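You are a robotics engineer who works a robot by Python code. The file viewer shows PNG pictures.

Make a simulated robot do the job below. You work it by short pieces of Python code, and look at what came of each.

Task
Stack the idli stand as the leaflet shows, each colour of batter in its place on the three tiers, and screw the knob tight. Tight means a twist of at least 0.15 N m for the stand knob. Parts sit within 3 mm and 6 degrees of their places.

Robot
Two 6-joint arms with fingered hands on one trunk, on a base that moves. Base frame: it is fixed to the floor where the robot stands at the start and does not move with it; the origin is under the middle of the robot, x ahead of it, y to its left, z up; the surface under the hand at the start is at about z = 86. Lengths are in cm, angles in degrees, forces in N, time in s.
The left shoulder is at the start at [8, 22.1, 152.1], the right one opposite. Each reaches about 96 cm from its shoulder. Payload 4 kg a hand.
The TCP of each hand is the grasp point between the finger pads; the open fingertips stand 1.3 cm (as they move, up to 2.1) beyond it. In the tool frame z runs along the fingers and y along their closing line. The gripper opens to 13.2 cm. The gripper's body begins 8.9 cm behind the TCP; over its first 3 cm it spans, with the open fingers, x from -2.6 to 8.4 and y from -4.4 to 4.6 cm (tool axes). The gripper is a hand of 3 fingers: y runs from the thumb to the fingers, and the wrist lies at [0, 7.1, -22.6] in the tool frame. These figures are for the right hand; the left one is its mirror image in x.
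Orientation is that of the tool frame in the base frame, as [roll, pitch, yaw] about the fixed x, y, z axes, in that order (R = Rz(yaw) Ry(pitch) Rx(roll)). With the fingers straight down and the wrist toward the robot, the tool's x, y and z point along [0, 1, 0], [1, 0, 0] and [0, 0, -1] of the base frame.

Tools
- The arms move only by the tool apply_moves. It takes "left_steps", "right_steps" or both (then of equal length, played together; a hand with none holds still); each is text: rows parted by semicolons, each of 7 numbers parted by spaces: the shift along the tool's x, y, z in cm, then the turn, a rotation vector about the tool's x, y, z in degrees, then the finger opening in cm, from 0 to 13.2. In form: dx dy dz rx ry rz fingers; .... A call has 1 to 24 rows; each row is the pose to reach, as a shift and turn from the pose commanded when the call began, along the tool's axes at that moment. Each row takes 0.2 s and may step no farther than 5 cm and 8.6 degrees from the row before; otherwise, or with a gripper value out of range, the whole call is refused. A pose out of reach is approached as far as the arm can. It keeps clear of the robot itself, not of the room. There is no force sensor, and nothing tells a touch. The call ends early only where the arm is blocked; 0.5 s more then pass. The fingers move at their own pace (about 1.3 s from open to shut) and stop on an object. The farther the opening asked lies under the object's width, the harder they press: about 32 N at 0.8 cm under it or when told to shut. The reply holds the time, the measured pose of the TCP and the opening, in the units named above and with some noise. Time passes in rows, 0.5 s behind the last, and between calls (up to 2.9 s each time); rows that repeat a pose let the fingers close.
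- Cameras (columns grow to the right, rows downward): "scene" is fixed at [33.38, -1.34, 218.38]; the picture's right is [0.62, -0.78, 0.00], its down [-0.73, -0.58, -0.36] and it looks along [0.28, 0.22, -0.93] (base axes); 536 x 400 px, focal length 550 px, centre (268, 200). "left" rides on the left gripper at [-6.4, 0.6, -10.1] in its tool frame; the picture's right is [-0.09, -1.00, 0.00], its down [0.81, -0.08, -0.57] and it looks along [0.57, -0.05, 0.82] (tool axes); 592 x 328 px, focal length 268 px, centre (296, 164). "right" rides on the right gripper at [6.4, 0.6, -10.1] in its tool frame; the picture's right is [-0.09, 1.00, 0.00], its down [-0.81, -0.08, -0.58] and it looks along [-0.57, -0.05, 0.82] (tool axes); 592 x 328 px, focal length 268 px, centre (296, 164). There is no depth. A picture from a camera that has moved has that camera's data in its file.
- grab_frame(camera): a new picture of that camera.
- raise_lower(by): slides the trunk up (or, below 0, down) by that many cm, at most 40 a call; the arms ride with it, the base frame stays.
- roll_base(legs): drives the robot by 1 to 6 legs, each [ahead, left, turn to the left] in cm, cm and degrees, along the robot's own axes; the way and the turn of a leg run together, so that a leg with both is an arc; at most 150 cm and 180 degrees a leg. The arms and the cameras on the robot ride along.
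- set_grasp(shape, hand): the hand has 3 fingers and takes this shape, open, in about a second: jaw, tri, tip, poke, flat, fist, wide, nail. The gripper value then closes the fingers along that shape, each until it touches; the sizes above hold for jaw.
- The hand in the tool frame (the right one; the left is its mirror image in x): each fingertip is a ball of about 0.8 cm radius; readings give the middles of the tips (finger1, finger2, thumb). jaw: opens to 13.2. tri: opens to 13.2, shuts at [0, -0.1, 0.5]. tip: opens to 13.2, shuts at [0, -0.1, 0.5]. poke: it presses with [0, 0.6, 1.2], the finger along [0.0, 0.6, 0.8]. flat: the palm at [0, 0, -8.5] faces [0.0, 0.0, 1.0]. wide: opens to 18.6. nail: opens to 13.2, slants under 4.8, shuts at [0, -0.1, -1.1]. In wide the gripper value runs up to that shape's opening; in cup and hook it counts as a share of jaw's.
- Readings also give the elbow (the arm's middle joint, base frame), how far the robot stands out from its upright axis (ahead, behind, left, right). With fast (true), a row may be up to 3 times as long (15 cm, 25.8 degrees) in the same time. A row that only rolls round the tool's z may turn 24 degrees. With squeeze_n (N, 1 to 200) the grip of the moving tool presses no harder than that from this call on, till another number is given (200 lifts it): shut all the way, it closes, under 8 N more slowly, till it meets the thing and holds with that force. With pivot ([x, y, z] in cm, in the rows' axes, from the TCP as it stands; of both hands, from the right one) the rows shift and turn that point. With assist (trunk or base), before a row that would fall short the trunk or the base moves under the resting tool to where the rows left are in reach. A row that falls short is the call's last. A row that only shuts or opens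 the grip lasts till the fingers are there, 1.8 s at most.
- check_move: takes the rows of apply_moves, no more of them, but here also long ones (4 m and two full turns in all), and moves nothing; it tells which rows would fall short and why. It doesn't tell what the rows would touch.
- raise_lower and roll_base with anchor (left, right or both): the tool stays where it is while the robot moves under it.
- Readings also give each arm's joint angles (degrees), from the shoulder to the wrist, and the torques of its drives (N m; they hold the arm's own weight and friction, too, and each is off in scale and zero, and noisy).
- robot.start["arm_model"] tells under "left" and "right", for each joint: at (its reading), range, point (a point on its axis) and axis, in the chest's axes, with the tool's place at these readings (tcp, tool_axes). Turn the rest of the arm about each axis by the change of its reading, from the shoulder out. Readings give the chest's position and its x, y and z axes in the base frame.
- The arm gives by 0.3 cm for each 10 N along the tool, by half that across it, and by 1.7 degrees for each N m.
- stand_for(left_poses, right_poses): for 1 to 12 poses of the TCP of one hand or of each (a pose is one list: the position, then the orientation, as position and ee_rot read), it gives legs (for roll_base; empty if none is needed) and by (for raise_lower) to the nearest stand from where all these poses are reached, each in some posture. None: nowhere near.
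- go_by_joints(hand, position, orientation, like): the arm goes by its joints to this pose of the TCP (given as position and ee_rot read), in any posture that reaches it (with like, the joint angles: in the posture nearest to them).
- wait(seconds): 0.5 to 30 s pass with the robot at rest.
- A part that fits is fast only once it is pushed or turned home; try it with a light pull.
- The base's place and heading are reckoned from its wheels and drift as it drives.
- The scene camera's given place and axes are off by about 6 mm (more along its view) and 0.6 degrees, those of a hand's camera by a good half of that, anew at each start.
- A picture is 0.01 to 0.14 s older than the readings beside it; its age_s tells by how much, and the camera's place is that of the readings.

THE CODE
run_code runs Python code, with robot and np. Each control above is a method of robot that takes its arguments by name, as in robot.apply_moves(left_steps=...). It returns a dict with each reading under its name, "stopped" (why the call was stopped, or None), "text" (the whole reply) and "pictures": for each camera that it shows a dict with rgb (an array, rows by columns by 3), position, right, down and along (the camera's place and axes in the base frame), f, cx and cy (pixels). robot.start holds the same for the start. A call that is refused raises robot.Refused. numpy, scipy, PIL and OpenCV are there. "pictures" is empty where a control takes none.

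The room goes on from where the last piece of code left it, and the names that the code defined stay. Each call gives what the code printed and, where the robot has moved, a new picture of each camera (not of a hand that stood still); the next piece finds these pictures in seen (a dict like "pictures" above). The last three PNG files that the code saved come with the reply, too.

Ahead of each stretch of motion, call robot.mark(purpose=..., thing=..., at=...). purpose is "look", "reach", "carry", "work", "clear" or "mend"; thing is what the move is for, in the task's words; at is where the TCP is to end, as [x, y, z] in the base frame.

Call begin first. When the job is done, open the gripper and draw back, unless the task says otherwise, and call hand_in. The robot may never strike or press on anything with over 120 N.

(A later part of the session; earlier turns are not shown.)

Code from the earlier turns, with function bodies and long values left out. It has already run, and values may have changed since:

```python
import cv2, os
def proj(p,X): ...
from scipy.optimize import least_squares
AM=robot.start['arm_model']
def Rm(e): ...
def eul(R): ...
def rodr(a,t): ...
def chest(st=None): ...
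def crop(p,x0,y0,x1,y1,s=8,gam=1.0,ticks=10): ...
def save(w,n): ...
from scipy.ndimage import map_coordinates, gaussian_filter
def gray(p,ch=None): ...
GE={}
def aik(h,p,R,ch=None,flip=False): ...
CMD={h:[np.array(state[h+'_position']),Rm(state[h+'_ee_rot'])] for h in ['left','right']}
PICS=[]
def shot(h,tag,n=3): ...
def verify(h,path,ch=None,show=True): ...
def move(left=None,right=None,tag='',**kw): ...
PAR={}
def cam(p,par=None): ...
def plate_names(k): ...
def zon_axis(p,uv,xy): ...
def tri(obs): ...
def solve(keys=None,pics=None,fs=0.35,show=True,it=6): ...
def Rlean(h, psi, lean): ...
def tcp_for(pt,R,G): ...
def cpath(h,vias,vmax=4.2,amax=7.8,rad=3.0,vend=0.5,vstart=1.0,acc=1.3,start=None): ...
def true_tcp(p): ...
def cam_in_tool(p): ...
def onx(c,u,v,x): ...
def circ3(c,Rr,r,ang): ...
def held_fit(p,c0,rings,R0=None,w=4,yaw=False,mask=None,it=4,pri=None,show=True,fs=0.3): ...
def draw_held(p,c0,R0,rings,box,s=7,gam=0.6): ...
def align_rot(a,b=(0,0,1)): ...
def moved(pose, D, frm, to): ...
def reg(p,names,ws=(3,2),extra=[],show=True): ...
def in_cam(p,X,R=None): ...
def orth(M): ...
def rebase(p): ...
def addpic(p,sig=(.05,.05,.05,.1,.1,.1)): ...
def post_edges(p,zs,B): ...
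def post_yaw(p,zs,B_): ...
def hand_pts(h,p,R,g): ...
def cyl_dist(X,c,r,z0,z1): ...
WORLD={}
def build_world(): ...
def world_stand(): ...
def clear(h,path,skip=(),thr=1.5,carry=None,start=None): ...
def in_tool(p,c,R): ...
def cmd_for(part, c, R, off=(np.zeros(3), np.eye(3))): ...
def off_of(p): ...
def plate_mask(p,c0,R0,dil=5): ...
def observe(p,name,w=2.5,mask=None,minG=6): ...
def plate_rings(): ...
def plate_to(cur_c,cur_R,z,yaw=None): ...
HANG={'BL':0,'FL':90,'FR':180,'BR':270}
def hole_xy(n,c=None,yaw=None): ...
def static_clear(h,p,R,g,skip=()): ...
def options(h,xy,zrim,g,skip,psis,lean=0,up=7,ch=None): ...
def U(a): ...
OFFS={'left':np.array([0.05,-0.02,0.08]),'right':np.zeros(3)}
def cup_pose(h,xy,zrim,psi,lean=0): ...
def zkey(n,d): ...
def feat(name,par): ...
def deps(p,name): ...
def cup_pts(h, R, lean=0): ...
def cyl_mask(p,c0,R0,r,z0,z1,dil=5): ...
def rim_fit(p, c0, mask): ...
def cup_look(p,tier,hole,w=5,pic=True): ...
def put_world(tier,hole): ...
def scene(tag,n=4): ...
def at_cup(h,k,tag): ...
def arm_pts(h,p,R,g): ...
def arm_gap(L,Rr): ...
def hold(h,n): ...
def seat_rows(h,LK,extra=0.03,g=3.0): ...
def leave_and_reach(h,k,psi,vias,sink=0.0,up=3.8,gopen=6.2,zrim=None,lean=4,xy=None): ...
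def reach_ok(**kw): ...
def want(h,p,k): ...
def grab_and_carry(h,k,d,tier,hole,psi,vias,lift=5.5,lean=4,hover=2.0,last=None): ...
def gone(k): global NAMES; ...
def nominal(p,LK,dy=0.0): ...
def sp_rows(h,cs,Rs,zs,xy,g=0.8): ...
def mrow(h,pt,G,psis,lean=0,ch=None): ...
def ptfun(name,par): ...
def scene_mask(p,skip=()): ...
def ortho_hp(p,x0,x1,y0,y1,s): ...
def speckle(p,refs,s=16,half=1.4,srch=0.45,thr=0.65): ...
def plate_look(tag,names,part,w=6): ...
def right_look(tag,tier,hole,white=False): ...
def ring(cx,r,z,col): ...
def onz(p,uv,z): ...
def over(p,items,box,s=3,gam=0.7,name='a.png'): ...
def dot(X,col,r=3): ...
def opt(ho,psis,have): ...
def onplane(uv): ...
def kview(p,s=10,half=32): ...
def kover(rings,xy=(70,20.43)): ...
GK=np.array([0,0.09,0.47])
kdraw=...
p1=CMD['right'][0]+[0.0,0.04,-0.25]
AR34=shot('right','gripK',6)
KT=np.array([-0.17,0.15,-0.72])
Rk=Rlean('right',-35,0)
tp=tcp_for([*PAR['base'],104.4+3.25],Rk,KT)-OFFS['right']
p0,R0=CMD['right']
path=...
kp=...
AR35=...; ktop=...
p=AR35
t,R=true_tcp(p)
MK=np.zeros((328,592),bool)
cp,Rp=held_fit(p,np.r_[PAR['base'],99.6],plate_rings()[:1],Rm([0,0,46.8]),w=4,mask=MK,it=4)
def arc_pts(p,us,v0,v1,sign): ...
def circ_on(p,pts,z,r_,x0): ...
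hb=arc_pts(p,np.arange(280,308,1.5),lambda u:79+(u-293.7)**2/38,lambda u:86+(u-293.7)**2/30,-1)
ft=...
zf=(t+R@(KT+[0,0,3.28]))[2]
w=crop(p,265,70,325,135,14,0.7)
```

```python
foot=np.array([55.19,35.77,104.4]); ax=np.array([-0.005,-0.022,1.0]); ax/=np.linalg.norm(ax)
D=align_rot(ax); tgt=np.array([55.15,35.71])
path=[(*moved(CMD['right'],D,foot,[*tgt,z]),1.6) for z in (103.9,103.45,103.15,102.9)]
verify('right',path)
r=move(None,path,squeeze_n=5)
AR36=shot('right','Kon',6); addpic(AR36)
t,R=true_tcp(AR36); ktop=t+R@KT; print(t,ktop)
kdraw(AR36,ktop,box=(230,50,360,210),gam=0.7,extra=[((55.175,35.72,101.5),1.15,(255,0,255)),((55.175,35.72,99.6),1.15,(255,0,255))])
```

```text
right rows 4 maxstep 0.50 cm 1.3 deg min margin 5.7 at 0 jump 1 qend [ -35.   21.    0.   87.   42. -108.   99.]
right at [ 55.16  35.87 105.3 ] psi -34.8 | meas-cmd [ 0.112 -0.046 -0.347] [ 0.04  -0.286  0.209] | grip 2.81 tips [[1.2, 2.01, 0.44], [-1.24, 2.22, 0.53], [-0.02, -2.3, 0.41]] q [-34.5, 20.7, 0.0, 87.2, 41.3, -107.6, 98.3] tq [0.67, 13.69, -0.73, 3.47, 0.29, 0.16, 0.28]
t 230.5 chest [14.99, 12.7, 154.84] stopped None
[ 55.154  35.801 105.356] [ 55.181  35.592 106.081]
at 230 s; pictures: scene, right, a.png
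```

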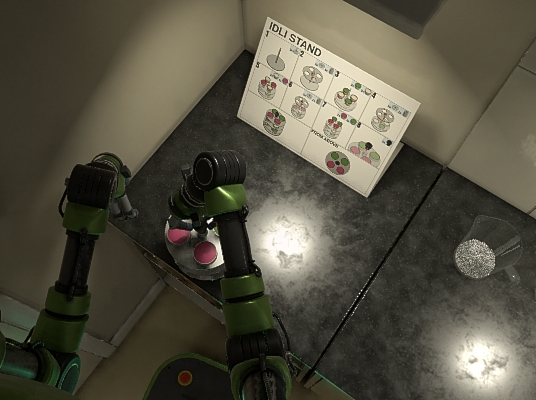

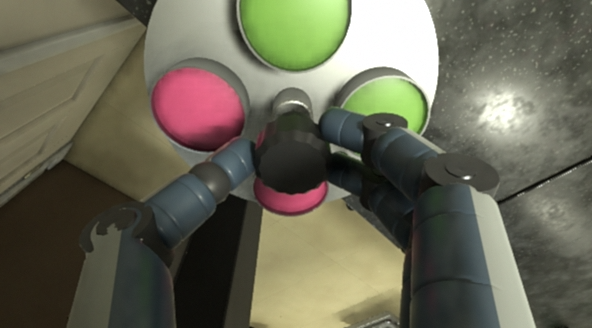

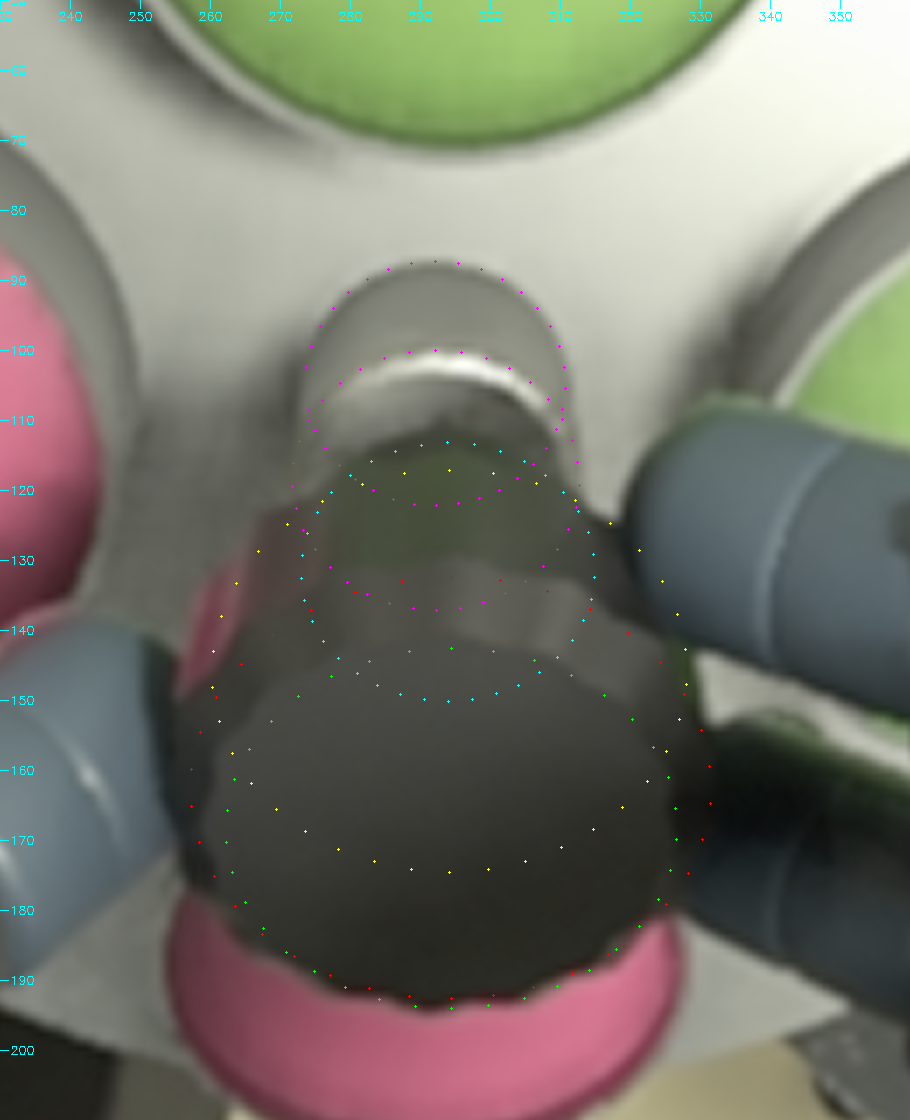

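```python
p0,R0=CMD['right']
sh=-0.05*R0[:,1]
path=[(p0+sh-[0,0,z],R0,1.6) for z in (0.25,0.5)]
r=move(None,path)
AR37=shot('right','Kon2',6); addpic(AR37)
t,R=true_tcp(AR37); ktop=t+R@KT; print(t,ktop)
kdraw(AR37,ktop,box=(230,50,360,210),gam=0.7,extra=[((55.175,35.72,101.5),1.15,(255,0,255)),((55.175,35.72,99.6),1.15,(255,0,255))])
```

```text
right at [ 55.32  35.75 104.76] psi -34.8 | meas-cmd [ 0.313 -0.194 -0.386] [ 0.04  -0.286  0.209] | grip 2.82 tips [[1.2, 2.01, 0.44], [-1.24, 2.22, 0.53], [-0.02, -2.3, 0.41]] q [-34.5, 20.5, 0.0, 86.5, 41.1, -107.0, 97.7] tq [1.55, 12.84, -0.67, 3.56, 0.32, 0.16, 0.25]
t 231.4 chest [14.99, 12.69, 154.84] stopped None
[ 55.242  35.77  104.755] [ 55.268  35.561 105.48 ]
at 231 s; pictures: scene, right, a.png
```

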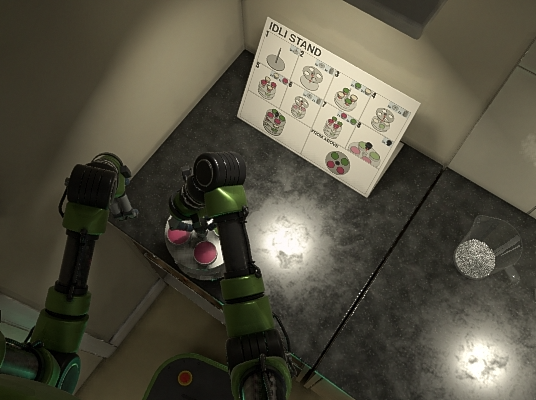

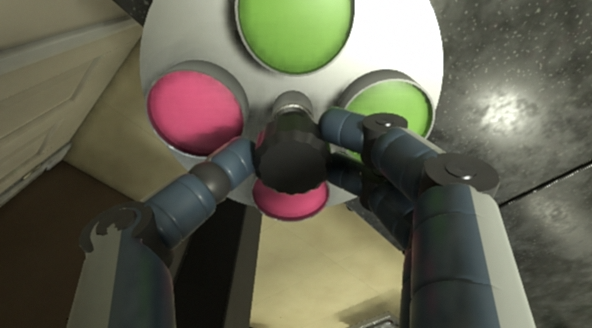

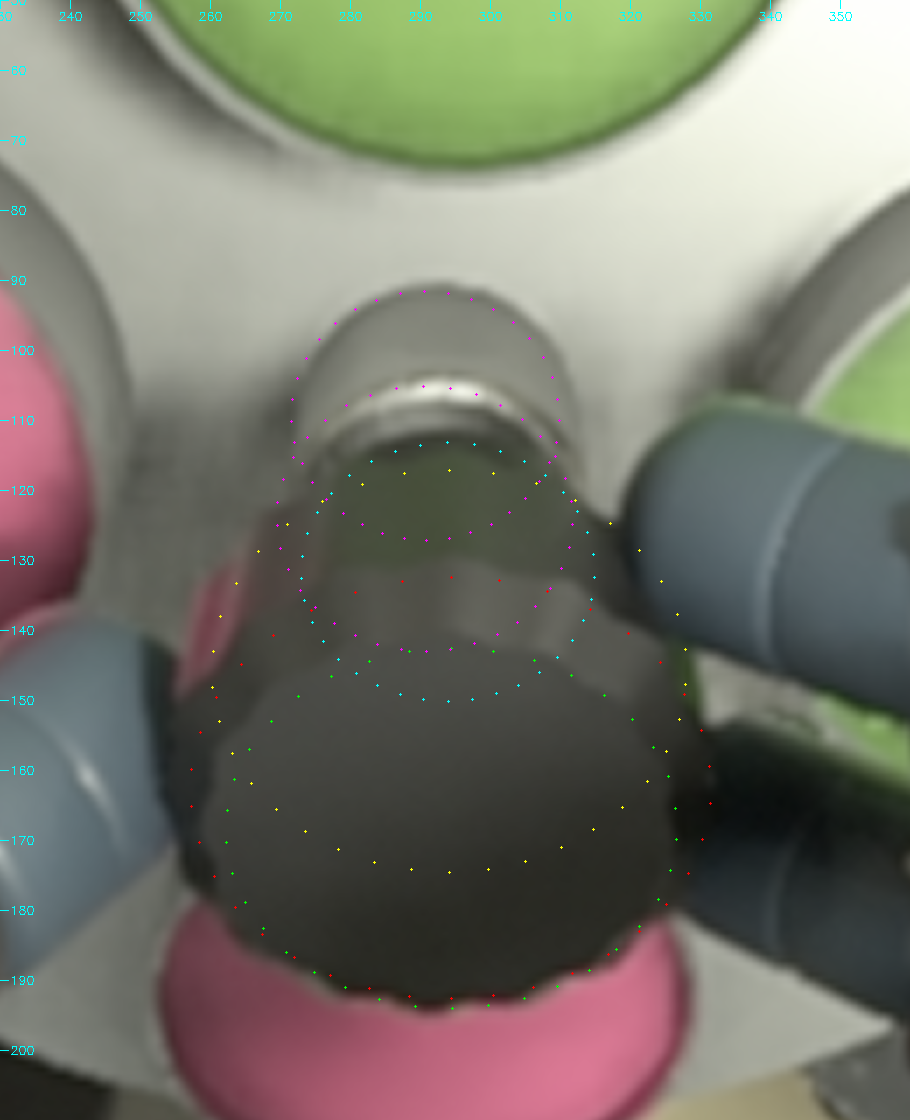

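```python
def turn_rows(pose,piv,angs,dzs,g):
    return [(*moved(pose,Rm([0,0,a]),piv,piv+[0,0,dz]),g) for a,dz in zip(angs,dzs)]
p0,R0=CMD['right']; piv=p0+R0@np.array([-0.13,0.08,0.5])
angs=[0,-3,-9,-17,-25,-33,-41,-49,-57,-65,-72,-76]; dzs=[-0.22,-0.4]+[-0.42]*10
path=turn_rows(CMD['right'],piv,angs,dzs,1.6)
verify('right',path); arm_gap(None,path); print(piv)
if reach_ok(right=path):
    robot.mark(purpose="work", thing="stand knob", at=[float(x) for x in path[-1][0]])
    r=move(None,path)
    AR38=shot('right','K1',6); addpic(AR38)
    t,R=true_tcp(AR38); ktop=t+R@KT; print(t,ktop)
    kdraw(AR38,ktop,box=(230,50,360,210),gam=0.7,extra=[((55.175,35.72,101.5),1.15,(255,0,255)),((55.175,35.72,99.6),1.15,(255,0,255))])
```

```text
right rows 12 maxstep 0.22 cm 8.0 deg min margin 4.6 at 11 jump 8 qend [-40.  10.   0. 102.  10. -73. 167.]
  arm gap 7.5 at 0
[ 54.996  35.781 104.65 ]
right at [ 55.23  35.7  104.53] psi -111.1 | meas-cmd [ 0.073 -0.109 -0.196] [ 0.141 -0.158 -0.099] | grip 2.9 tips [[1.2, 2.01, 0.44], [-1.24, 2.22, 0.53], [-0.02, -2.3, 0.41]] q [-39.6, 9.6, 0.0, 101.1, 10.0, -72.1, 166.8] tq [1.76, 9.73, -0.5, 3.7, -0.33, 0.79, 0.13]
t 234.2 chest [14.85, 12.76, 155.03] stopped None
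[ 55.249  35.735 104.516] [ 55.05   35.654 105.239]
at 234 s; pictures: scene, right, a.png
```

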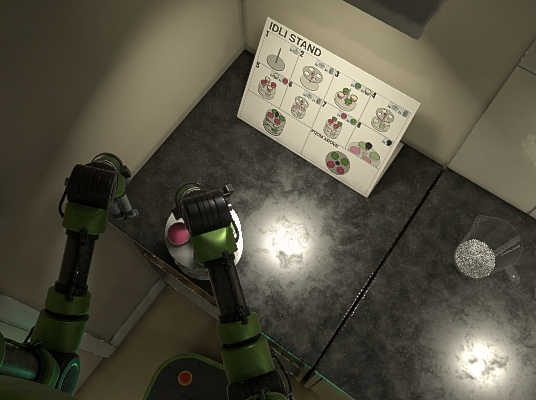

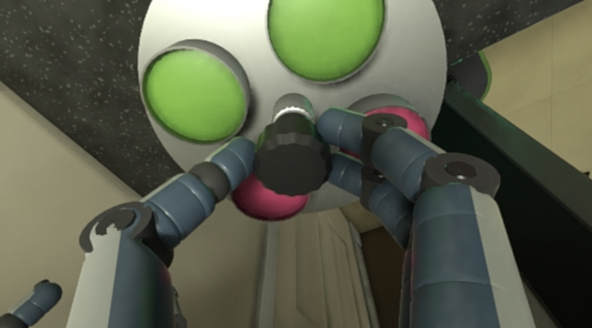

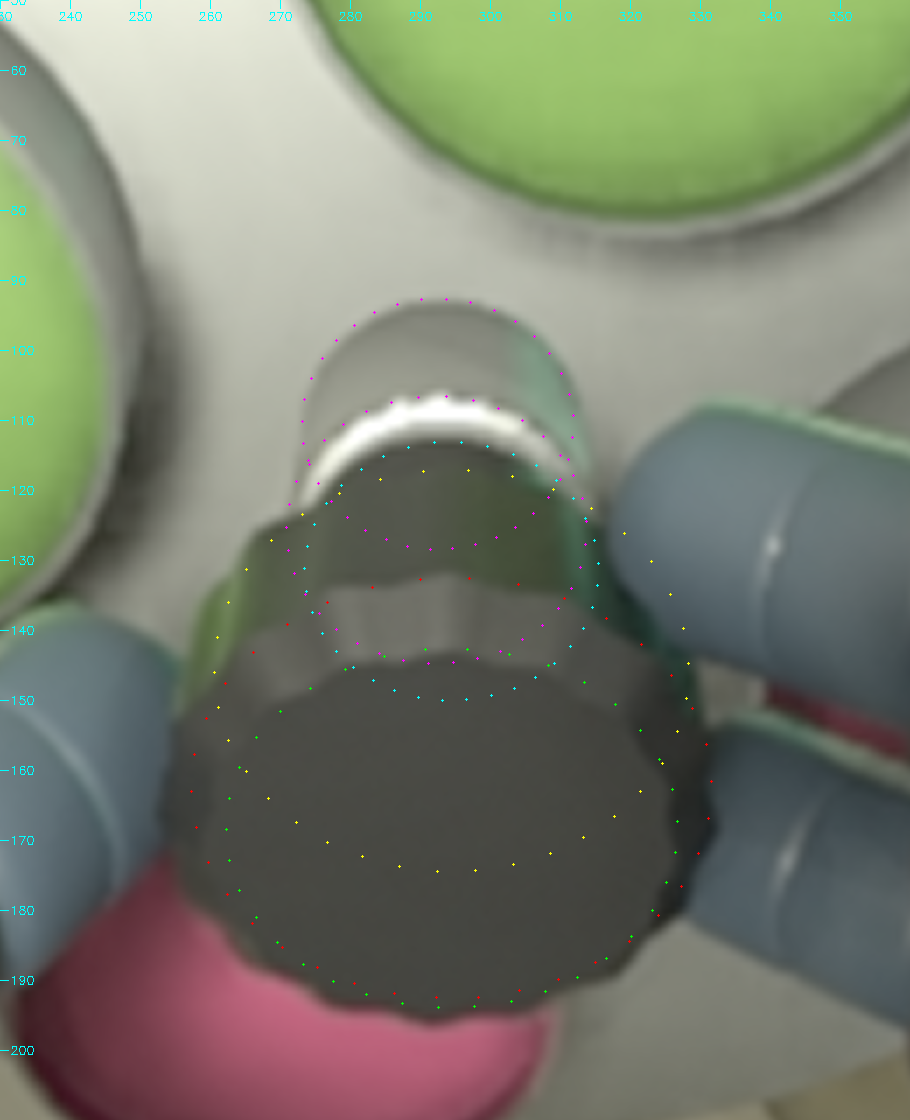

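```python
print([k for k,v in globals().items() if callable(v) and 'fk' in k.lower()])
def fk2(h,q,ch=None):
    c,C=ch or chest(); m=AM[h]; P=np.array(m['point'],float); A=np.array(m['axis'],float); d=np.radians(np.array(q)-np.array(m['at']))
    p=np.array(m['tcp'],float); R=GE[h]['T'].copy()
    for i in range(6,-1,-1):
        if np.linalg.norm(A[i])<0.5: continue
        Ri=rodr(A[i]/np.linalg.norm(A[i]),d[i]); p=P[i]+Ri@(p-P[i]); R=Ri@R
    return c+C@p,C@R
R=Rlean('right',-60,0); q=aik('right',np.array([55.2,35.7,104.6]),R); print(fk2('right',q))
def simdev(steps,psi0,tau=0.11):
    psis=np.r_[psi0,psi0+np.cumsum(steps)]; tt=np.arange(len(psis))*0.2; ts=np.arange(0,tt[-1]+1.2,0.01)
    aim=np.array([aik('right',np.array([55.2,35.7,104.6]),Rlean('right',np.interp(x,tt,psis),0)) for x in np.arange(0,tt[-1]+1.3,0.1)])
    Q=np.array([np.interp(ts,np.arange(len(aim))*0.1,aim[:,k]) for k in range(7)]).T
    for rep in range(2):
        Y=Q.copy()
        for i in range(1,len(ts)): Y[i]=Y[i-1]+(Q[i]-Y[i-1])*0.01/tau
        Q=Y
    dv=np.array([fk2('right',x)[0]-[55.2,35.7,104.6] for x in Q[::3]]); dv-=dv[0]
    print('rows',len(steps),'sum',sum(steps),'max dev xy %.2f z %.2f'%(np.linalg.norm(dv[:,:2],axis=1).max(),np.abs(dv[:,2]).max()))
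simdev([-3,-6]+[-8]*7+[-7,-4],-35)
simdev([-5,-10,-12,-12,-12,-12,-12,-8,-3],-25)
simdev([8,16,20,20,15,7],-111)
mrow('right',[55.2,35.66,104.1],GK,range(-116,-14,4),0)
print(r['text'])
```

```text
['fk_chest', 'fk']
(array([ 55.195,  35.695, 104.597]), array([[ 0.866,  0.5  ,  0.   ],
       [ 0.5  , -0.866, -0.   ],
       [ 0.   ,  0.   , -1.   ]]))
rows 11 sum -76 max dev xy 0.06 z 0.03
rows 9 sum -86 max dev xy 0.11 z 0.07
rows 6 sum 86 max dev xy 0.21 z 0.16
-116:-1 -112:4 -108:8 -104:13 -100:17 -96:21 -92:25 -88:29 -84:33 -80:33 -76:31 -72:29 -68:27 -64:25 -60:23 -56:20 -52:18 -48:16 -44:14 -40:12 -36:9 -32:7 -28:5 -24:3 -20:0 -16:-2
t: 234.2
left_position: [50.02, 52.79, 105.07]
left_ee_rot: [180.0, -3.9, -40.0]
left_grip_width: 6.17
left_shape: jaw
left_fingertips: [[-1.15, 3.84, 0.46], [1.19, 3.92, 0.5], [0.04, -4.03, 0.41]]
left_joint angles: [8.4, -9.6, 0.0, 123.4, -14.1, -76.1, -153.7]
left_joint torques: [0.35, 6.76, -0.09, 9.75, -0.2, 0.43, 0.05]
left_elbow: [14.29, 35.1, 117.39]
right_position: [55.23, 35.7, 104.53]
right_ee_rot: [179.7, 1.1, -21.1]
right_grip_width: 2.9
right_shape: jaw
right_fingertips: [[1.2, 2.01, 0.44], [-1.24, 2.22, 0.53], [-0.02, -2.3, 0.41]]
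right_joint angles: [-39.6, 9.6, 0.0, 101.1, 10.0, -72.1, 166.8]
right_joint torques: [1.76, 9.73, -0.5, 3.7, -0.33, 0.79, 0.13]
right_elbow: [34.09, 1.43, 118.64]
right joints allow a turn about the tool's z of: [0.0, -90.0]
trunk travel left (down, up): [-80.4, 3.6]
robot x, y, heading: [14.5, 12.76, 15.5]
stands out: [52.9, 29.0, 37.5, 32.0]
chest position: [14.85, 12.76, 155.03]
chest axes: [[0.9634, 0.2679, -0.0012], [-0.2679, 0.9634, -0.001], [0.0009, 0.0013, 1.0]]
at 234 s; pictures: none, as the robot has not moved
```

```python
PIV=np.array([55.08,35.81]); ZC=104.85; GY=np.array([0,0.08,0]); GO,GCL=4.3,1.8
def kpose(psi,z=None): 
    R=Rlean('right',psi,0); return np.r_[PIV,ZC if z is None else z]-R@GY,R
BACK=np.cumsum([8,17,20,20,13,5])/83; FWD=np.cumsum([5,10,12,12,12,12,11,7,2])/83
def stroke(a=-28,b=-111,frm=-111,dz=-0.08,fwd=None):
    rows=[(*kpose(frm),GO)]+[(*kpose(frm+(a-frm)*u),GO) for u in BACK]
    rows+=[(*kpose(a),GCL)]*2
    rows+=[(*kpose(a+(b-a)*u,ZC+dz*u),GCL) for u in (FWD if fwd is None else fwd)]
    return rows
path=stroke(); verify('right',path); clear('right',path,thr=2,skip=['stud']); arm_gap(None,path)
def klook(tag,name='a.png'):
    p=shot('right',tag,6); addpic(p); t,R=true_tcp(p)
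    kdraw(p,np.r_[HUB,KZ],box=(230,70,360,210),gam=0.7,name=name,extra=[((*HUB,101.5),1.15,(255,0,255)),((*HUB,99.6),1.15,(255,0,255))]); return p
HUB=np.array([55.175,35.72]); KZ=105.45
try:
    r=move(None,path,squeeze_n=8); AR39=klook('K2')
except robot.Refused as e: print('refused',e)
```

```text
right rows 18 maxstep 0.15 cm 20.0 deg min margin 4.6 at 6 jump 18 qend [-40.   9.   0. 102.   9. -72. 167.]
  clearance {}
  arm gap 7.4 at 3
right at [ 55.26  35.74 104.55] psi -110.9 | meas-cmd [ 0.151 -0.145 -0.22 ] [-0.236 -0.338  0.1  ] | grip 2.81 tips [[1.22, 1.99, 0.38], [-1.24, 2.22, 0.53], [-0.05, -2.18, 0.44]] q [-40.4, 9.4, 0.0, 101.4, 8.5, -71.6, 166.9] tq [0.53, 11.01, -0.51, 3.83, 0.1, 0.7, 0.3]
t 239.1 chest [15.01, 12.73, 154.92] stopped None
at 239 s; pictures: scene, a.png
```

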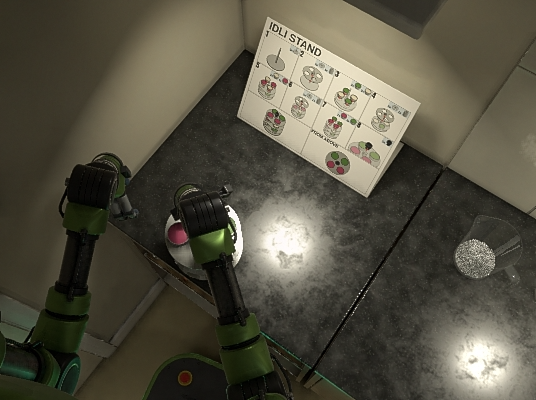

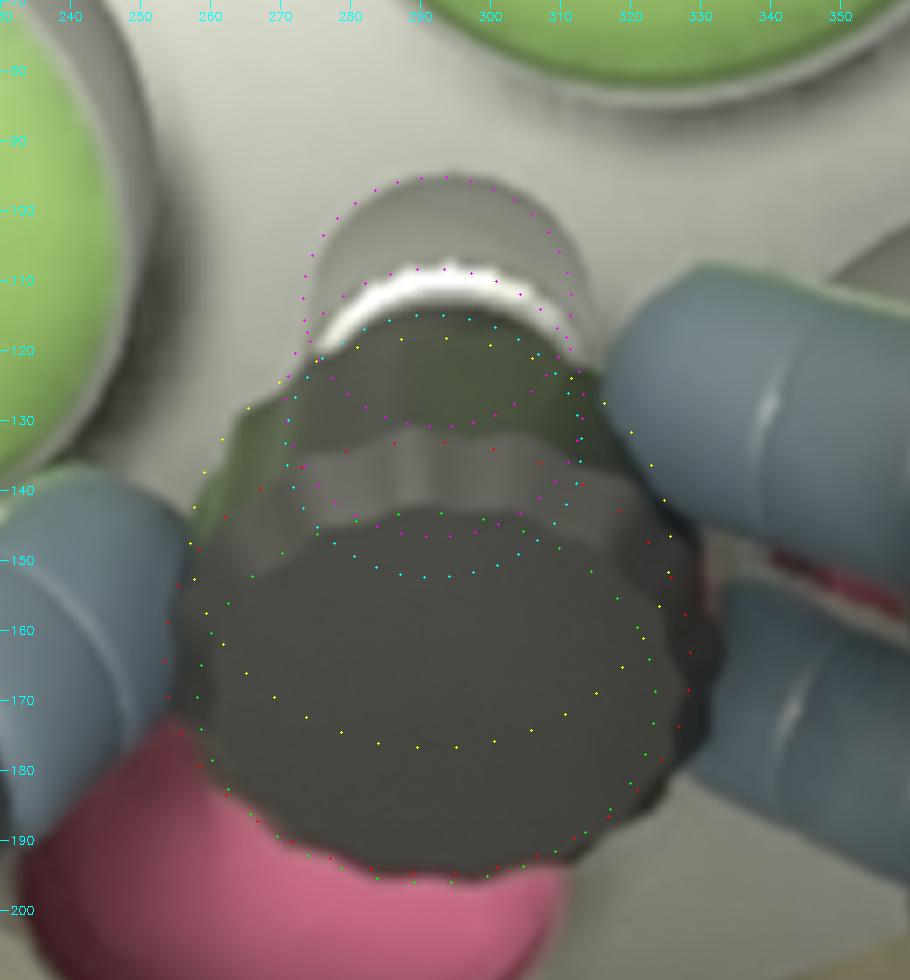

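```python
def gap(p,show=True):
    # foot of the knob and top edge of the hub near the picture's centre line
    g=gaussian_filter(gray(p),0.4); t,R=true_tcp(p)
    u0,v0=proj(cam(p),np.array([[*(HUB+1.15*R[:2,0]),99.6]]))[0]
    hb=arc_pts(p,np.arange(u0-12,u0+12.1,1.5),lambda u:v0-3.5+(u-u0)**2/40,lambda u:v0+3.5+(u-u0)**2/30,-1)
    xy,e=circ_on(p,hb,99.6,1.15,HUB)
    u1,v1=proj(cam(p),np.array([[*(xy+1.15*R[:2,0]),101.5]]))[0]; us=np.arange(u1-8,u1+8.1,1.0)
    ht=arc_pts(p,us,lambda u:v1-3+(u-u1)**2/36,lambda u:v1+2+(u-u1)**2/36,1)
    ft=arc_pts(p,us,lambda u:v1-1+(u-u1)**2/36,lambda u:v1+9+(u-u1)**2/36,-1)
    gp=np.mean(ft[:,1]-ht[:,1])
    # far silhouette of the head
    u2,v2=proj(cam(p),np.array([[*(xy-1.37*R[:2,0]),KZ]]))[0]; us=np.arange(u2-22,u2+12,1.0)
    fs=arc_pts(p,us,lambda u:v2-8-(u-u2)**2/60,lambda u:v2+4-(u-u2)**2/70,1)
    s=least_squares(lambda z:np.linalg.norm(np.array([onz(p,q,z[0]) for q in fs])[:,:2]-xy,axis=1)-1.37,[KZ],loss='soft_l1',f_scale=0.03)
    if show: print(p['tag'],'hub',xy,'gap px %.2f'%gp,'top z %.3f'%s.x[0],'tcp z %.2f'%t[2],'hub in tool',np.round((R.T@(np.r_[xy,t[2]]-t))[:2],2))
    return xy,gp,s.x[0]
gap(AR38); gap(AR39)
KP={}
for n in (3,4):
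    r=move(None,stroke()); KP[n]=klook('K%d'%n,'k%d.png'%n); gap(KP[n])
```

```text
K1 hub [55.16  35.674] gap px 3.04 top z 105.475 tcp z 104.52 hub in tool [-0.06  0.09]
K2 hub [55.179 35.608] gap px 3.32 top z 105.500 tcp z 104.57 hub in tool [-0.07  0.11]
right at [ 55.28  35.78 104.49] psi -110.8 | meas-cmd [ 0.171 -0.105 -0.28 ] [-0.236 -0.338  0.2  ] | grip 2.88 tips [[1.24, 2.12, 0.41], [-1.21, 2.01, 0.52], [-0.05, -2.18, 0.44]] q [-40.4, 9.3, 0.0, 101.5, 8.6, -71.6, 166.8] tq [1.82, 11.05, -0.58, 4.8, -0.36, 0.97, 0.06]
t 244.7 chest [14.91, 12.56, 154.93] stopped None
K3 hub [55.217 35.598] gap px 3.72 top z 105.477 tcp z 104.53 hub in tool [-0.01  0.13]
right at [ 55.32  35.77 104.47] psi -111.0 | meas-cmd [ 0.211 -0.115 -0.3  ] [-0.215 -0.56   0.   ] | grip 2.83 tips [[1.25, 2.12, 0.53], [-1.16, 2.12, 0.46], [-0.05, -2.18, 0.44]] q [-40.5, 9.2, 0.0, 101.6, 8.4, -71.3, 167.0] tq [1.98, 10.67, -0.61, 3.45, -0.11, 0.72, 0.13]
t 250.5 chest [15.07, 12.73, 154.9] stopped None
K4 hub [55.224 35.598] gap px 3.68 top z 105.436 tcp z 104.50 hub in tool [-0.05  0.14]
at 250 s; pictures: scene, k3.png, k4.png
```

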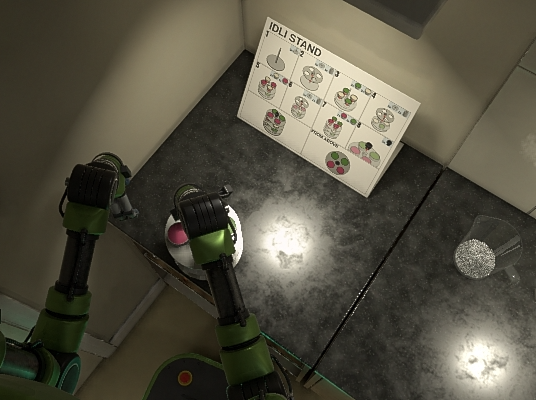

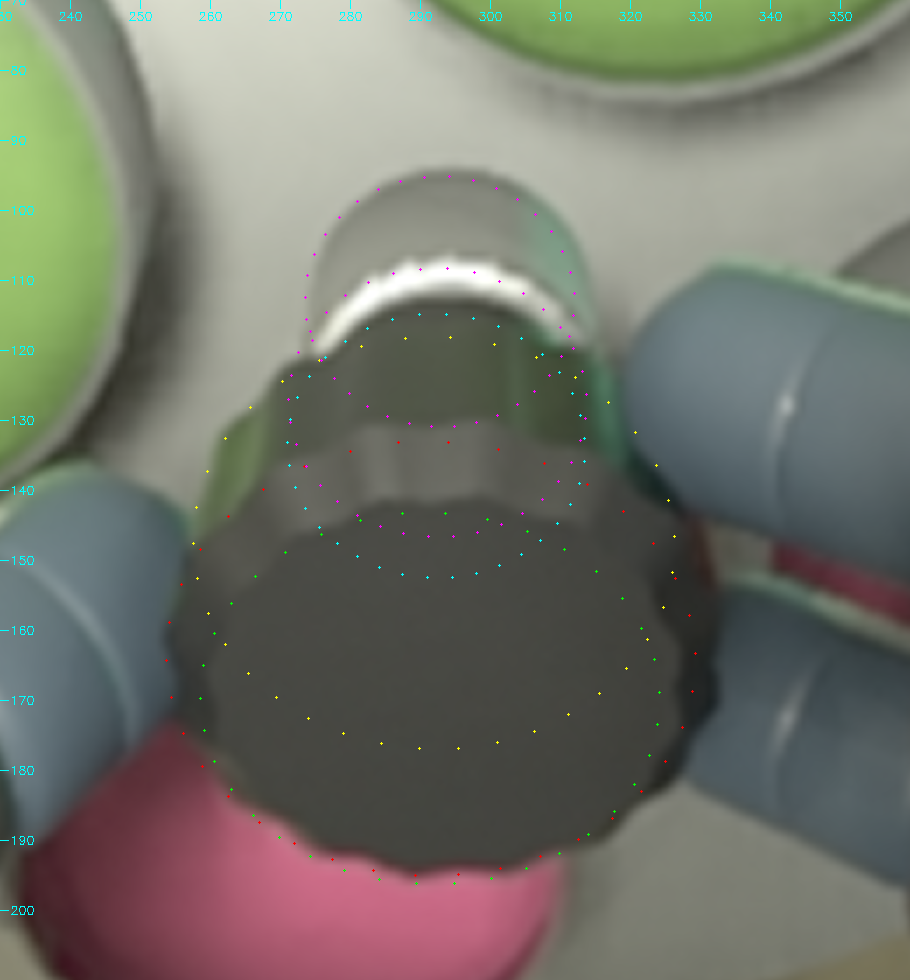

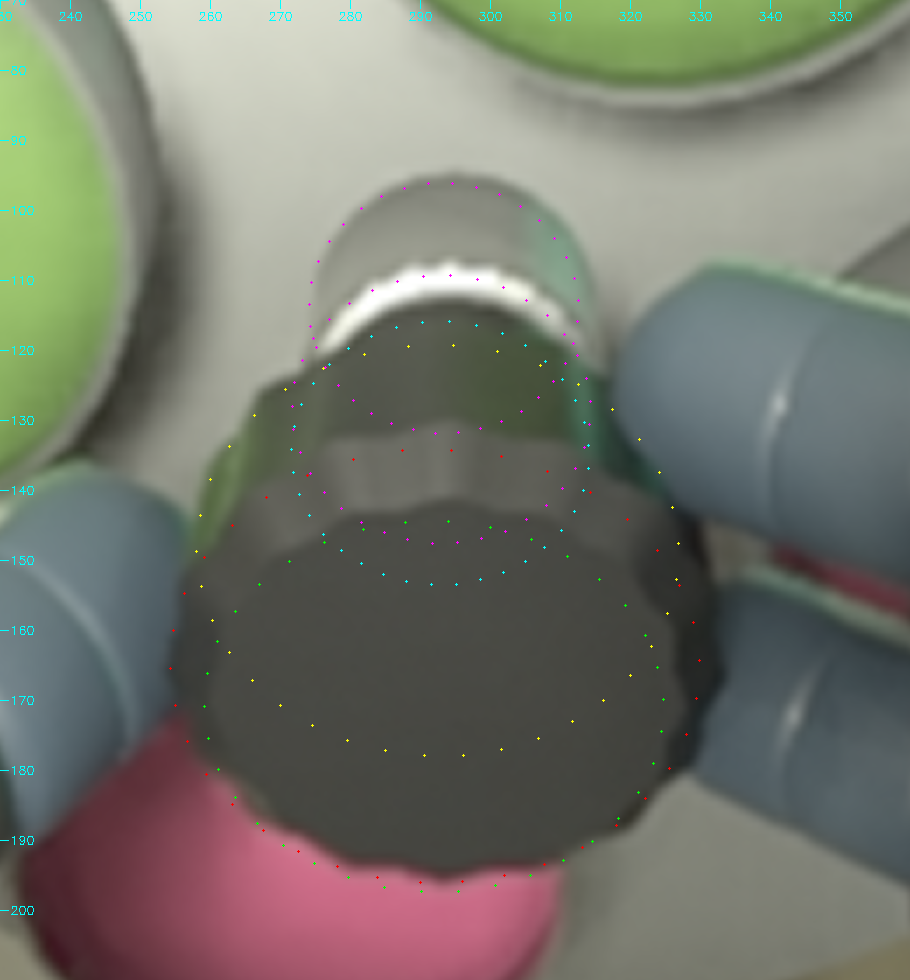

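```python
import matplotlib
```

```text
Traceback (most recent call last):
  File "code141", line 1, in <module>
    import matplotlib
ModuleNotFoundError: No module named 'matplotlib'
at 250 s; pictures: none, as the robot has not moved
```

```python
def prof(p):
    t,R=true_tcp(p); xy=gap(p,False)[0]; c=cam(p); g=gray(p)
    # brightness against height on the cylinder r=1.15 round the post, camera side
    zs=np.arange(99.2,103.2,0.02); a0=np.arctan2(R[1,0],R[0,0]); out=[]
    for a in a0+np.radians(np.arange(-24,25,4)):
        uv=proj(c,np.c_[np.tile(xy+1.15*np.array([np.cos(a),np.sin(a)]),(len(zs),1)),zs]); out.append(map_coordinates(g,[uv[:,1]-.5,uv[:,0]-.5],order=3))
    return zs,np.mean(out,0)
def plot(curves,name='a.png'):
    W,H=1200,600; im=np.full((H,W,3),255,np.uint8); cols=[(255,0,0),(0,160,0),(0,0,255),(0,0,0),(255,0,255),(255,140,0),(0,180,180),(120,120,120)]
    z0,z1=99.2,103.2
    for z in np.arange(99.2,103.21,0.2):
        x=int((z-z0)/(z1-z0)*W); cv2.line(im,(x,0),(x,H),(225,225,225),1); cv2.putText(im,'%.1f'%z,(x-15,H-5),0,.4,(0,0,0),1)
    for k,(zs,v) in enumerate(curves):
        cv2.polylines(im,[np.c_[(zs-z0)/(z1-z0)*W,H-v*2.2].astype(np.int32)],False,cols[k%8],1)
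    save(im,name)
def edges(p):
    zs,v=prof(p); i=np.argmax(v*((zs>101.2)&(zs<102.6))); lo=np.median(v[zs>102.9]); mid=np.median(v[(zs>100.4)&(zs<101.0)])
    j=i+np.argmax(v[i:]<(v[i]+lo)/2); k=i-np.argmax(v[i::-1]<(v[i]+mid)/2)
    return zs[k],zs[j],v[i]
Ks=[AR38,AR39,KP[3],KP[4]]
plot([prof(p) for p in Ks])
for p in Ks: print(p['tag'],np.round(edges(p),2))
```

```text
K1 [101.56 102.06 256.17]
K2 [101.58 102.1  254.13]
K3 [101.58 102.1  254.16]
K4 [101.56 102.06 255.45]
at 250 s; pictures: a.png
```

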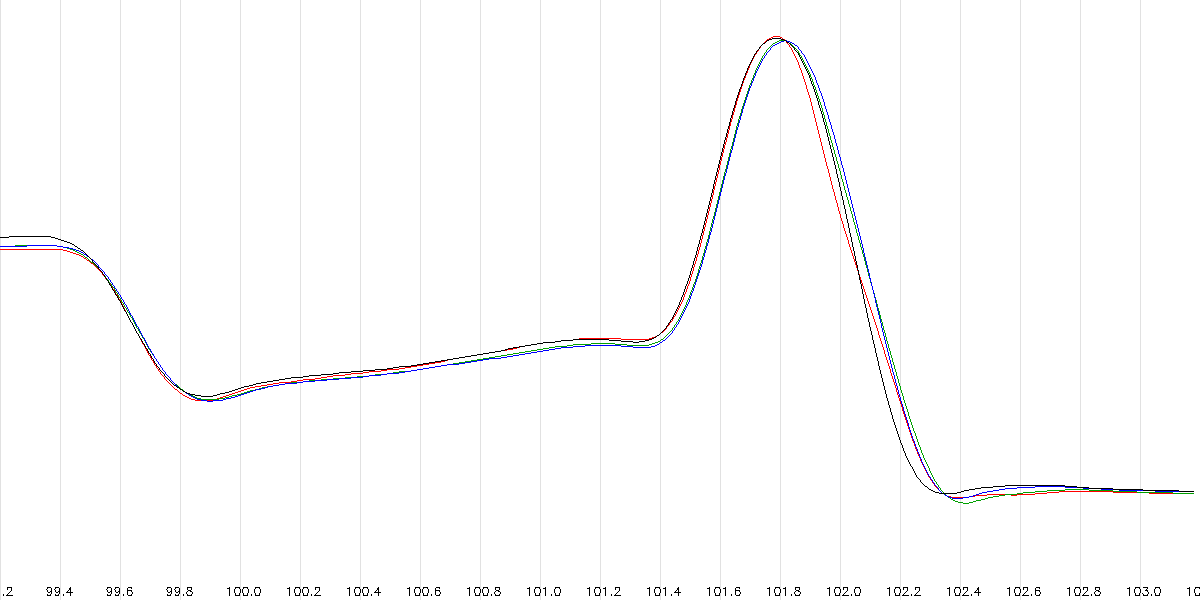

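```python
HUB=np.array([55.21,35.61])
def strokes(ns,**kw):
    for n in ns:
        r=move(None,stroke(**kw)); KP[n]=shot('right','K%d'%n,2)
        if r['stopped']: print('STOP'); break
    for n in ns:
        if n in KP: addpic(KP[n]); gap(KP[n]); print('   edges',np.round(edges(KP[n]),2))
    p=KP[max(KP)]
    kdraw(p,np.r_[HUB,KZ],box=(230,70,360,210),gam=0.7,name='b.png',extra=[((*HUB,101.5),1.15,(255,0,255)),((*HUB,99.6),1.15,(255,0,255))])
strokes([5,6,7])
plot([prof(KP[n]) for n in (3,4,5,6,7)])
```

```text
right at [ 55.28  35.79 104.44] psi -110.9 | meas-cmd [ 0.171 -0.095 -0.33 ] [-0.236 -0.338  0.1  ] | grip 2.89 tips [[1.16, 2.1, 0.38], [-1.22, 2.09, 0.53], [-0.05, -2.18, 0.44]] q [-40.5, 9.3, 0.0, 101.4, 8.3, -71.5, 167.0] tq [0.13, 9.72, -0.78, 3.91, 0.21, 0.35, 0.42]
t 256.3 chest [15.07, 12.72, 154.9] stopped None
right at [ 55.23  35.81 104.46] psi -111.2 | meas-cmd [ 0.121 -0.075 -0.31 ] [-0.072 -0.187 -0.2  ] | grip 2.78 tips [[1.17, 2.08, 0.48], [-1.22, 2.09, 0.53], [-0.05, -2.18, 0.44]] q [-40.4, 9.3, 0.0, 101.4, 8.5, -71.3, 167.2] tq [2.26, 11.86, -0.52, 4.15, -0.47, 1.13, -0.01]
t 262.0 chest [14.86, 12.72, 155.0] stopped None
right at [ 55.23  35.78 104.48] psi -110.8 | meas-cmd [ 0.121 -0.105 -0.29 ] [ 0.022 -0.223  0.2  ] | grip 2.85 tips [[1.17, 2.08, 0.48], [-1.22, 2.09, 0.53], [0.03, -2.27, 0.32]] q [-40.4, 9.3, 0.0, 101.4, 8.7, -71.5, 166.8] tq [2.3, 10.86, -0.5, 4.0, -0.5, 0.85, 0.02]
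t 267.6 chest [14.88, 12.74, 155.0] stopped None
K5 hub [55.248 35.619] gap px 4.02 top z 105.410 tcp z 104.44 hub in tool [0.   0.14]
   edges [101.58 102.1  257.12]
K6 hub [55.255 35.651] gap px 3.55 top z 105.428 tcp z 104.53 hub in tool [0.04 0.13]
   edges [101.58 102.08 256.88]
K7 hub [55.244 35.606] gap px 3.45 top z 105.342 tcp z 104.47 hub in tool [0.05 0.12]
   edges [101.56 102.04 254.68]
at 268 s; pictures: scene, b.png, a.png
```

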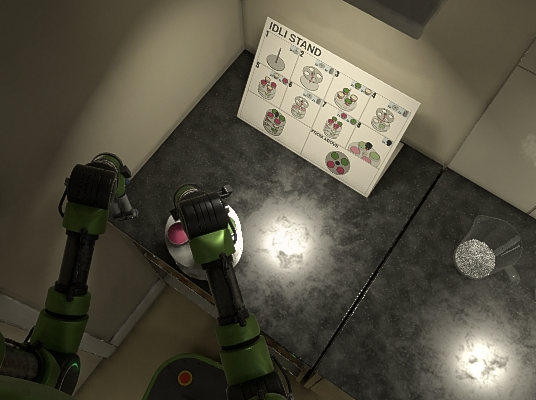

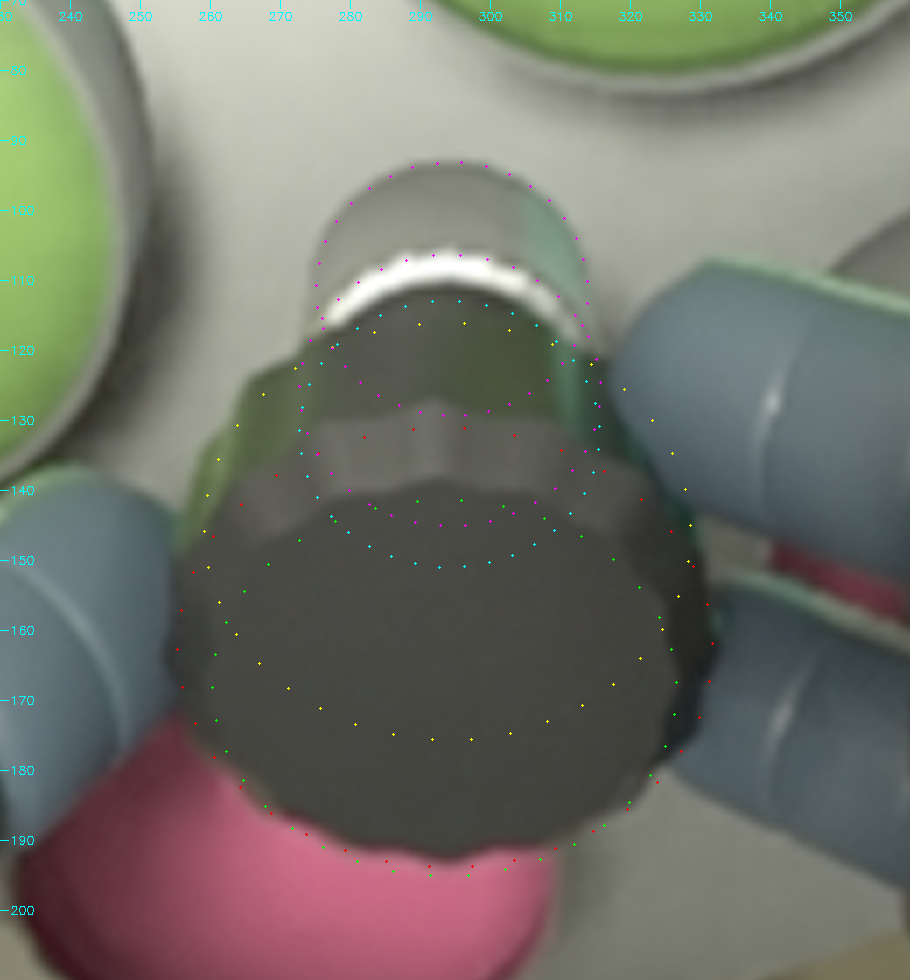

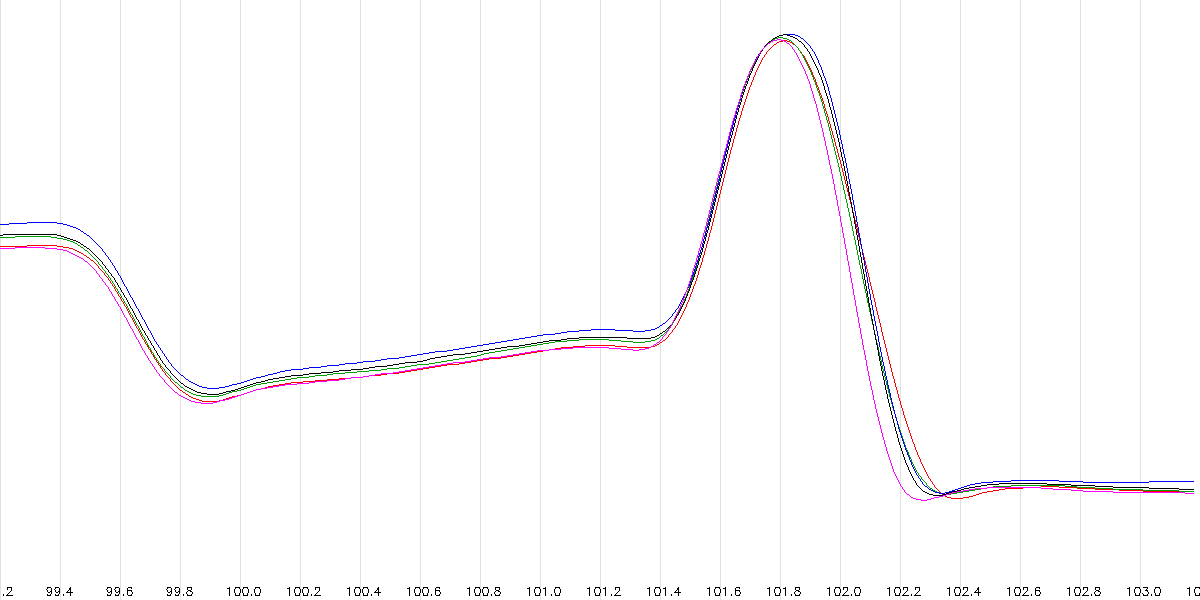

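```python
def flutes(p,Ns=(12,),show=False):
    xy,_,zt=gap(p,False); t,R=true_tcp(p); c=cam(p); g=gaussian_filter(gray(p),0.4); a0=np.arctan2(R[1,0],R[0,0])
    # lower edge of the chamfer on the camera side
    th=np.radians(np.arange(-50,50.1,1.5)); rs=np.arange(1.45,1.85,0.005); out=[]
    for a in th:
        uv=proj(c,np.c_[xy[0]+rs*np.cos(a0+a),xy[1]+rs*np.sin(a0+a),np.full_like(rs,zt-0.42)])
        v=map_coordinates(g,[uv[:,1]-.5,uv[:,0]-.5],order=3); d=np.clip(-np.gradient(v),0,None)**3; out.append((rs*d).sum()/max(d.sum(),1e-9))
    out=np.array(out); res=[]
    for N in Ns:
        A=np.c_[np.cos(N*th),np.sin(N*th),np.ones_like(th),th,th**2]; k=np.linalg.lstsq(A,out,rcond=None)[0]
        res.append((N,round(float(np.hypot(k[0],k[1])),3),round(float((np.degrees(np.arctan2(k[1],k[0]))/N+np.degrees(a0))%(360/N)),1)))
    return res
def batter(p,xy0,col):
    # centre of a top cup's batter by colour, on its plane
    rgb=p['rgb'].astype(float); c=cam(p); a=np.radians(np.arange(0,360,4)); rs=np.arange(2.0,2.9,0.01); X=[]
    ch=gaussian_filter((rgb[...,1]-rgb[...,2]) if col=='g' else (rgb[...,0]-rgb[...,1]),0.6)
    for b in a:
        P=np.c_[xy0[0]+rs*np.cos(b),xy0[1]+rs*np.sin(b),np.full_like(rs,101.2)]; uv=proj(c,P)
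        if uv[:,1].min()<1 or uv[:,1].max()>140 or uv[:,0].min()<1: continue
        v=map_coordinates(ch,[uv[:,1]-.5,uv[:,0]-.5],order=1)
        if v[0]-v[-1]>25: X.append(P[np.argmin(np.gradient(v)),:2])
    X=np.array(X); s=least_squares(lambda x:np.linalg.norm(X-x[:2],axis=1)-x[2],[*xy0,2.45],loss='soft_l1',f_scale=0.03); return s.x,len(X)
def standyaw(p):
    xy=gap(p,False)[0]; o=[]
    for ho in('BL','BR'):
        x,n=batter(p,hole_xy(ho,xy,47),'g'); d=x[:2]-xy; o.append((round(float((np.degrees(np.arctan2(d[1],d[0]))-HANG[ho])%360),1),round(float(np.linalg.norm(d)),2),n))
    return o
for p in [AR38,AR39]+[KP[n] for n in sorted(KP)]: print(p['tag'],flutes(p,(10,12,14)),standyaw(p))
```

```text
K1 [(10, 0.017, 20.0), (12, 0.006, 0.2), (14, 0.034, 22.1)] [(48.6, 5.13, 76), (47.4, 5.07, 52)]
K2 [(10, 0.015, 8.0), (12, 0.022, 10.3), (14, 0.036, 7.7)] [(48.4, 5.11, 74), (46.9, 5.11, 52)]
K3 [(10, 0.02, 14.3), (12, 0.019, 18.0), (14, 0.042, 15.8)] [(48.6, 5.11, 76), (47.2, 5.07, 52)]
K4 [(10, 0.013, 17.1), (12, 0.026, 5.2), (14, 0.04, 24.6)] [(48.7, 5.14, 74), (47.2, 5.08, 52)]
K5 [(10, 0.01, 10.6), (12, 0.024, 12.3), (14, 0.032, 9.3)] [(48.6, 5.1, 74), (47.2, 5.07, 52)]
K6 [(10, 0.025, 15.0), (12, 0.008, 18.3), (14, 0.041, 17.2)] [(48.6, 5.13, 76), (47.2, 5.1, 52)]
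K7 [(10, 0.01, 18.8), (12, 0.023, 7.5), (14, 0.033, 1.1)] [(48.6, 5.12, 76), (47.4, 5.07, 52)]
at 268 s; pictures: none, as the robot has not moved
```

```python
print([flutes(KP[7],(N,))[0][:2] for N in range(13,20)])
print([flutes(p,(16,))[0][2] for p in [AR38,AR39]+[KP[n] for n in sorted(KP)]])
import time
PIV=np.array([55.11,35.81]); HUB=np.array([55.245,35.62]); KZ=105.34
LAST={'ph':flutes(KP[7],(16,))[0][2],'yaw':np.mean([x[0] for x in standyaw(KP[7])])}
def run(ns,sq=5,**kw):
    global KZ,HUB
    for n in ns:
        r=move(None,stroke(**kw),squeeze_n=sq); t0=time.time(); p=KP[n]=shot('right','K%d'%n,2); addpic(p)
        xy,gp,zt=gap(p,False); HUB=xy; KZ=zt
        N,amp,ph=flutes(p,(16,))[0]; yw=standyaw(p); y=np.mean([x[0] for x in yw])
        turned=-90+((ph-LAST['ph'])+90+11.25-7)%22.5-11.25+7
        print('K%d hub %s top %.2f turned %.1f (amp %.3f) stand yaw %s  [%.2fs]'%(n,xy,zt,turned,amp,yw,time.time()-t0))
        bad=abs(turned+82.5)>3.5 or abs(y-LAST['yaw'])>1.0 or r['stopped']
        LAST.update(ph=ph,yaw=y)
        if bad: print('STOP'); break
    kdraw(p,np.r_[HUB,KZ],box=(230,70,360,210),gam=0.7,name='b.png',extra=[((*HUB,101.5),1.15,(255,0,255)),((*HUB,99.6),1.15,(255,0,255))])
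    plot([prof(KP[k]) for k in sorted(KP)[-8:]])
run([8,9,10,11])
```

```text
[(13, 0.03), (14, 0.033), (15, 0.033), (16, 0.025), (17, 0.013), (18, 0.003), (19, 0.012)]
[17.2, 4.0, 12.7, 18.5, 6.3, 13.1, 19.9]
right at [ 55.29  35.77 104.48] psi -111.1 | meas-cmd [ 0.151 -0.115 -0.29 ] [-0.144 -0.373 -0.1  ] | grip 2.85 tips [[1.17, 2.08, 0.48], [-1.18, 2.23, 0.45], [-0.02, -2.29, 0.35]] q [-40.4, 9.3, 0.0, 101.4, 8.4, -71.4, 167.1] tq [0.38, 10.05, -0.59, 3.9, 0.1, 0.85, 0.33]
t 273.3 chest [14.88, 12.61, 154.96] stopped None
K8 hub [55.259 35.61 ] top 105.34 turned -76.5 (amp 0.023) stand yaw [(48.5, 5.1, 76), (47.2, 5.07, 52)]  [4.48s]
STOP
at 273 s; pictures: scene, b.png, a.png
```

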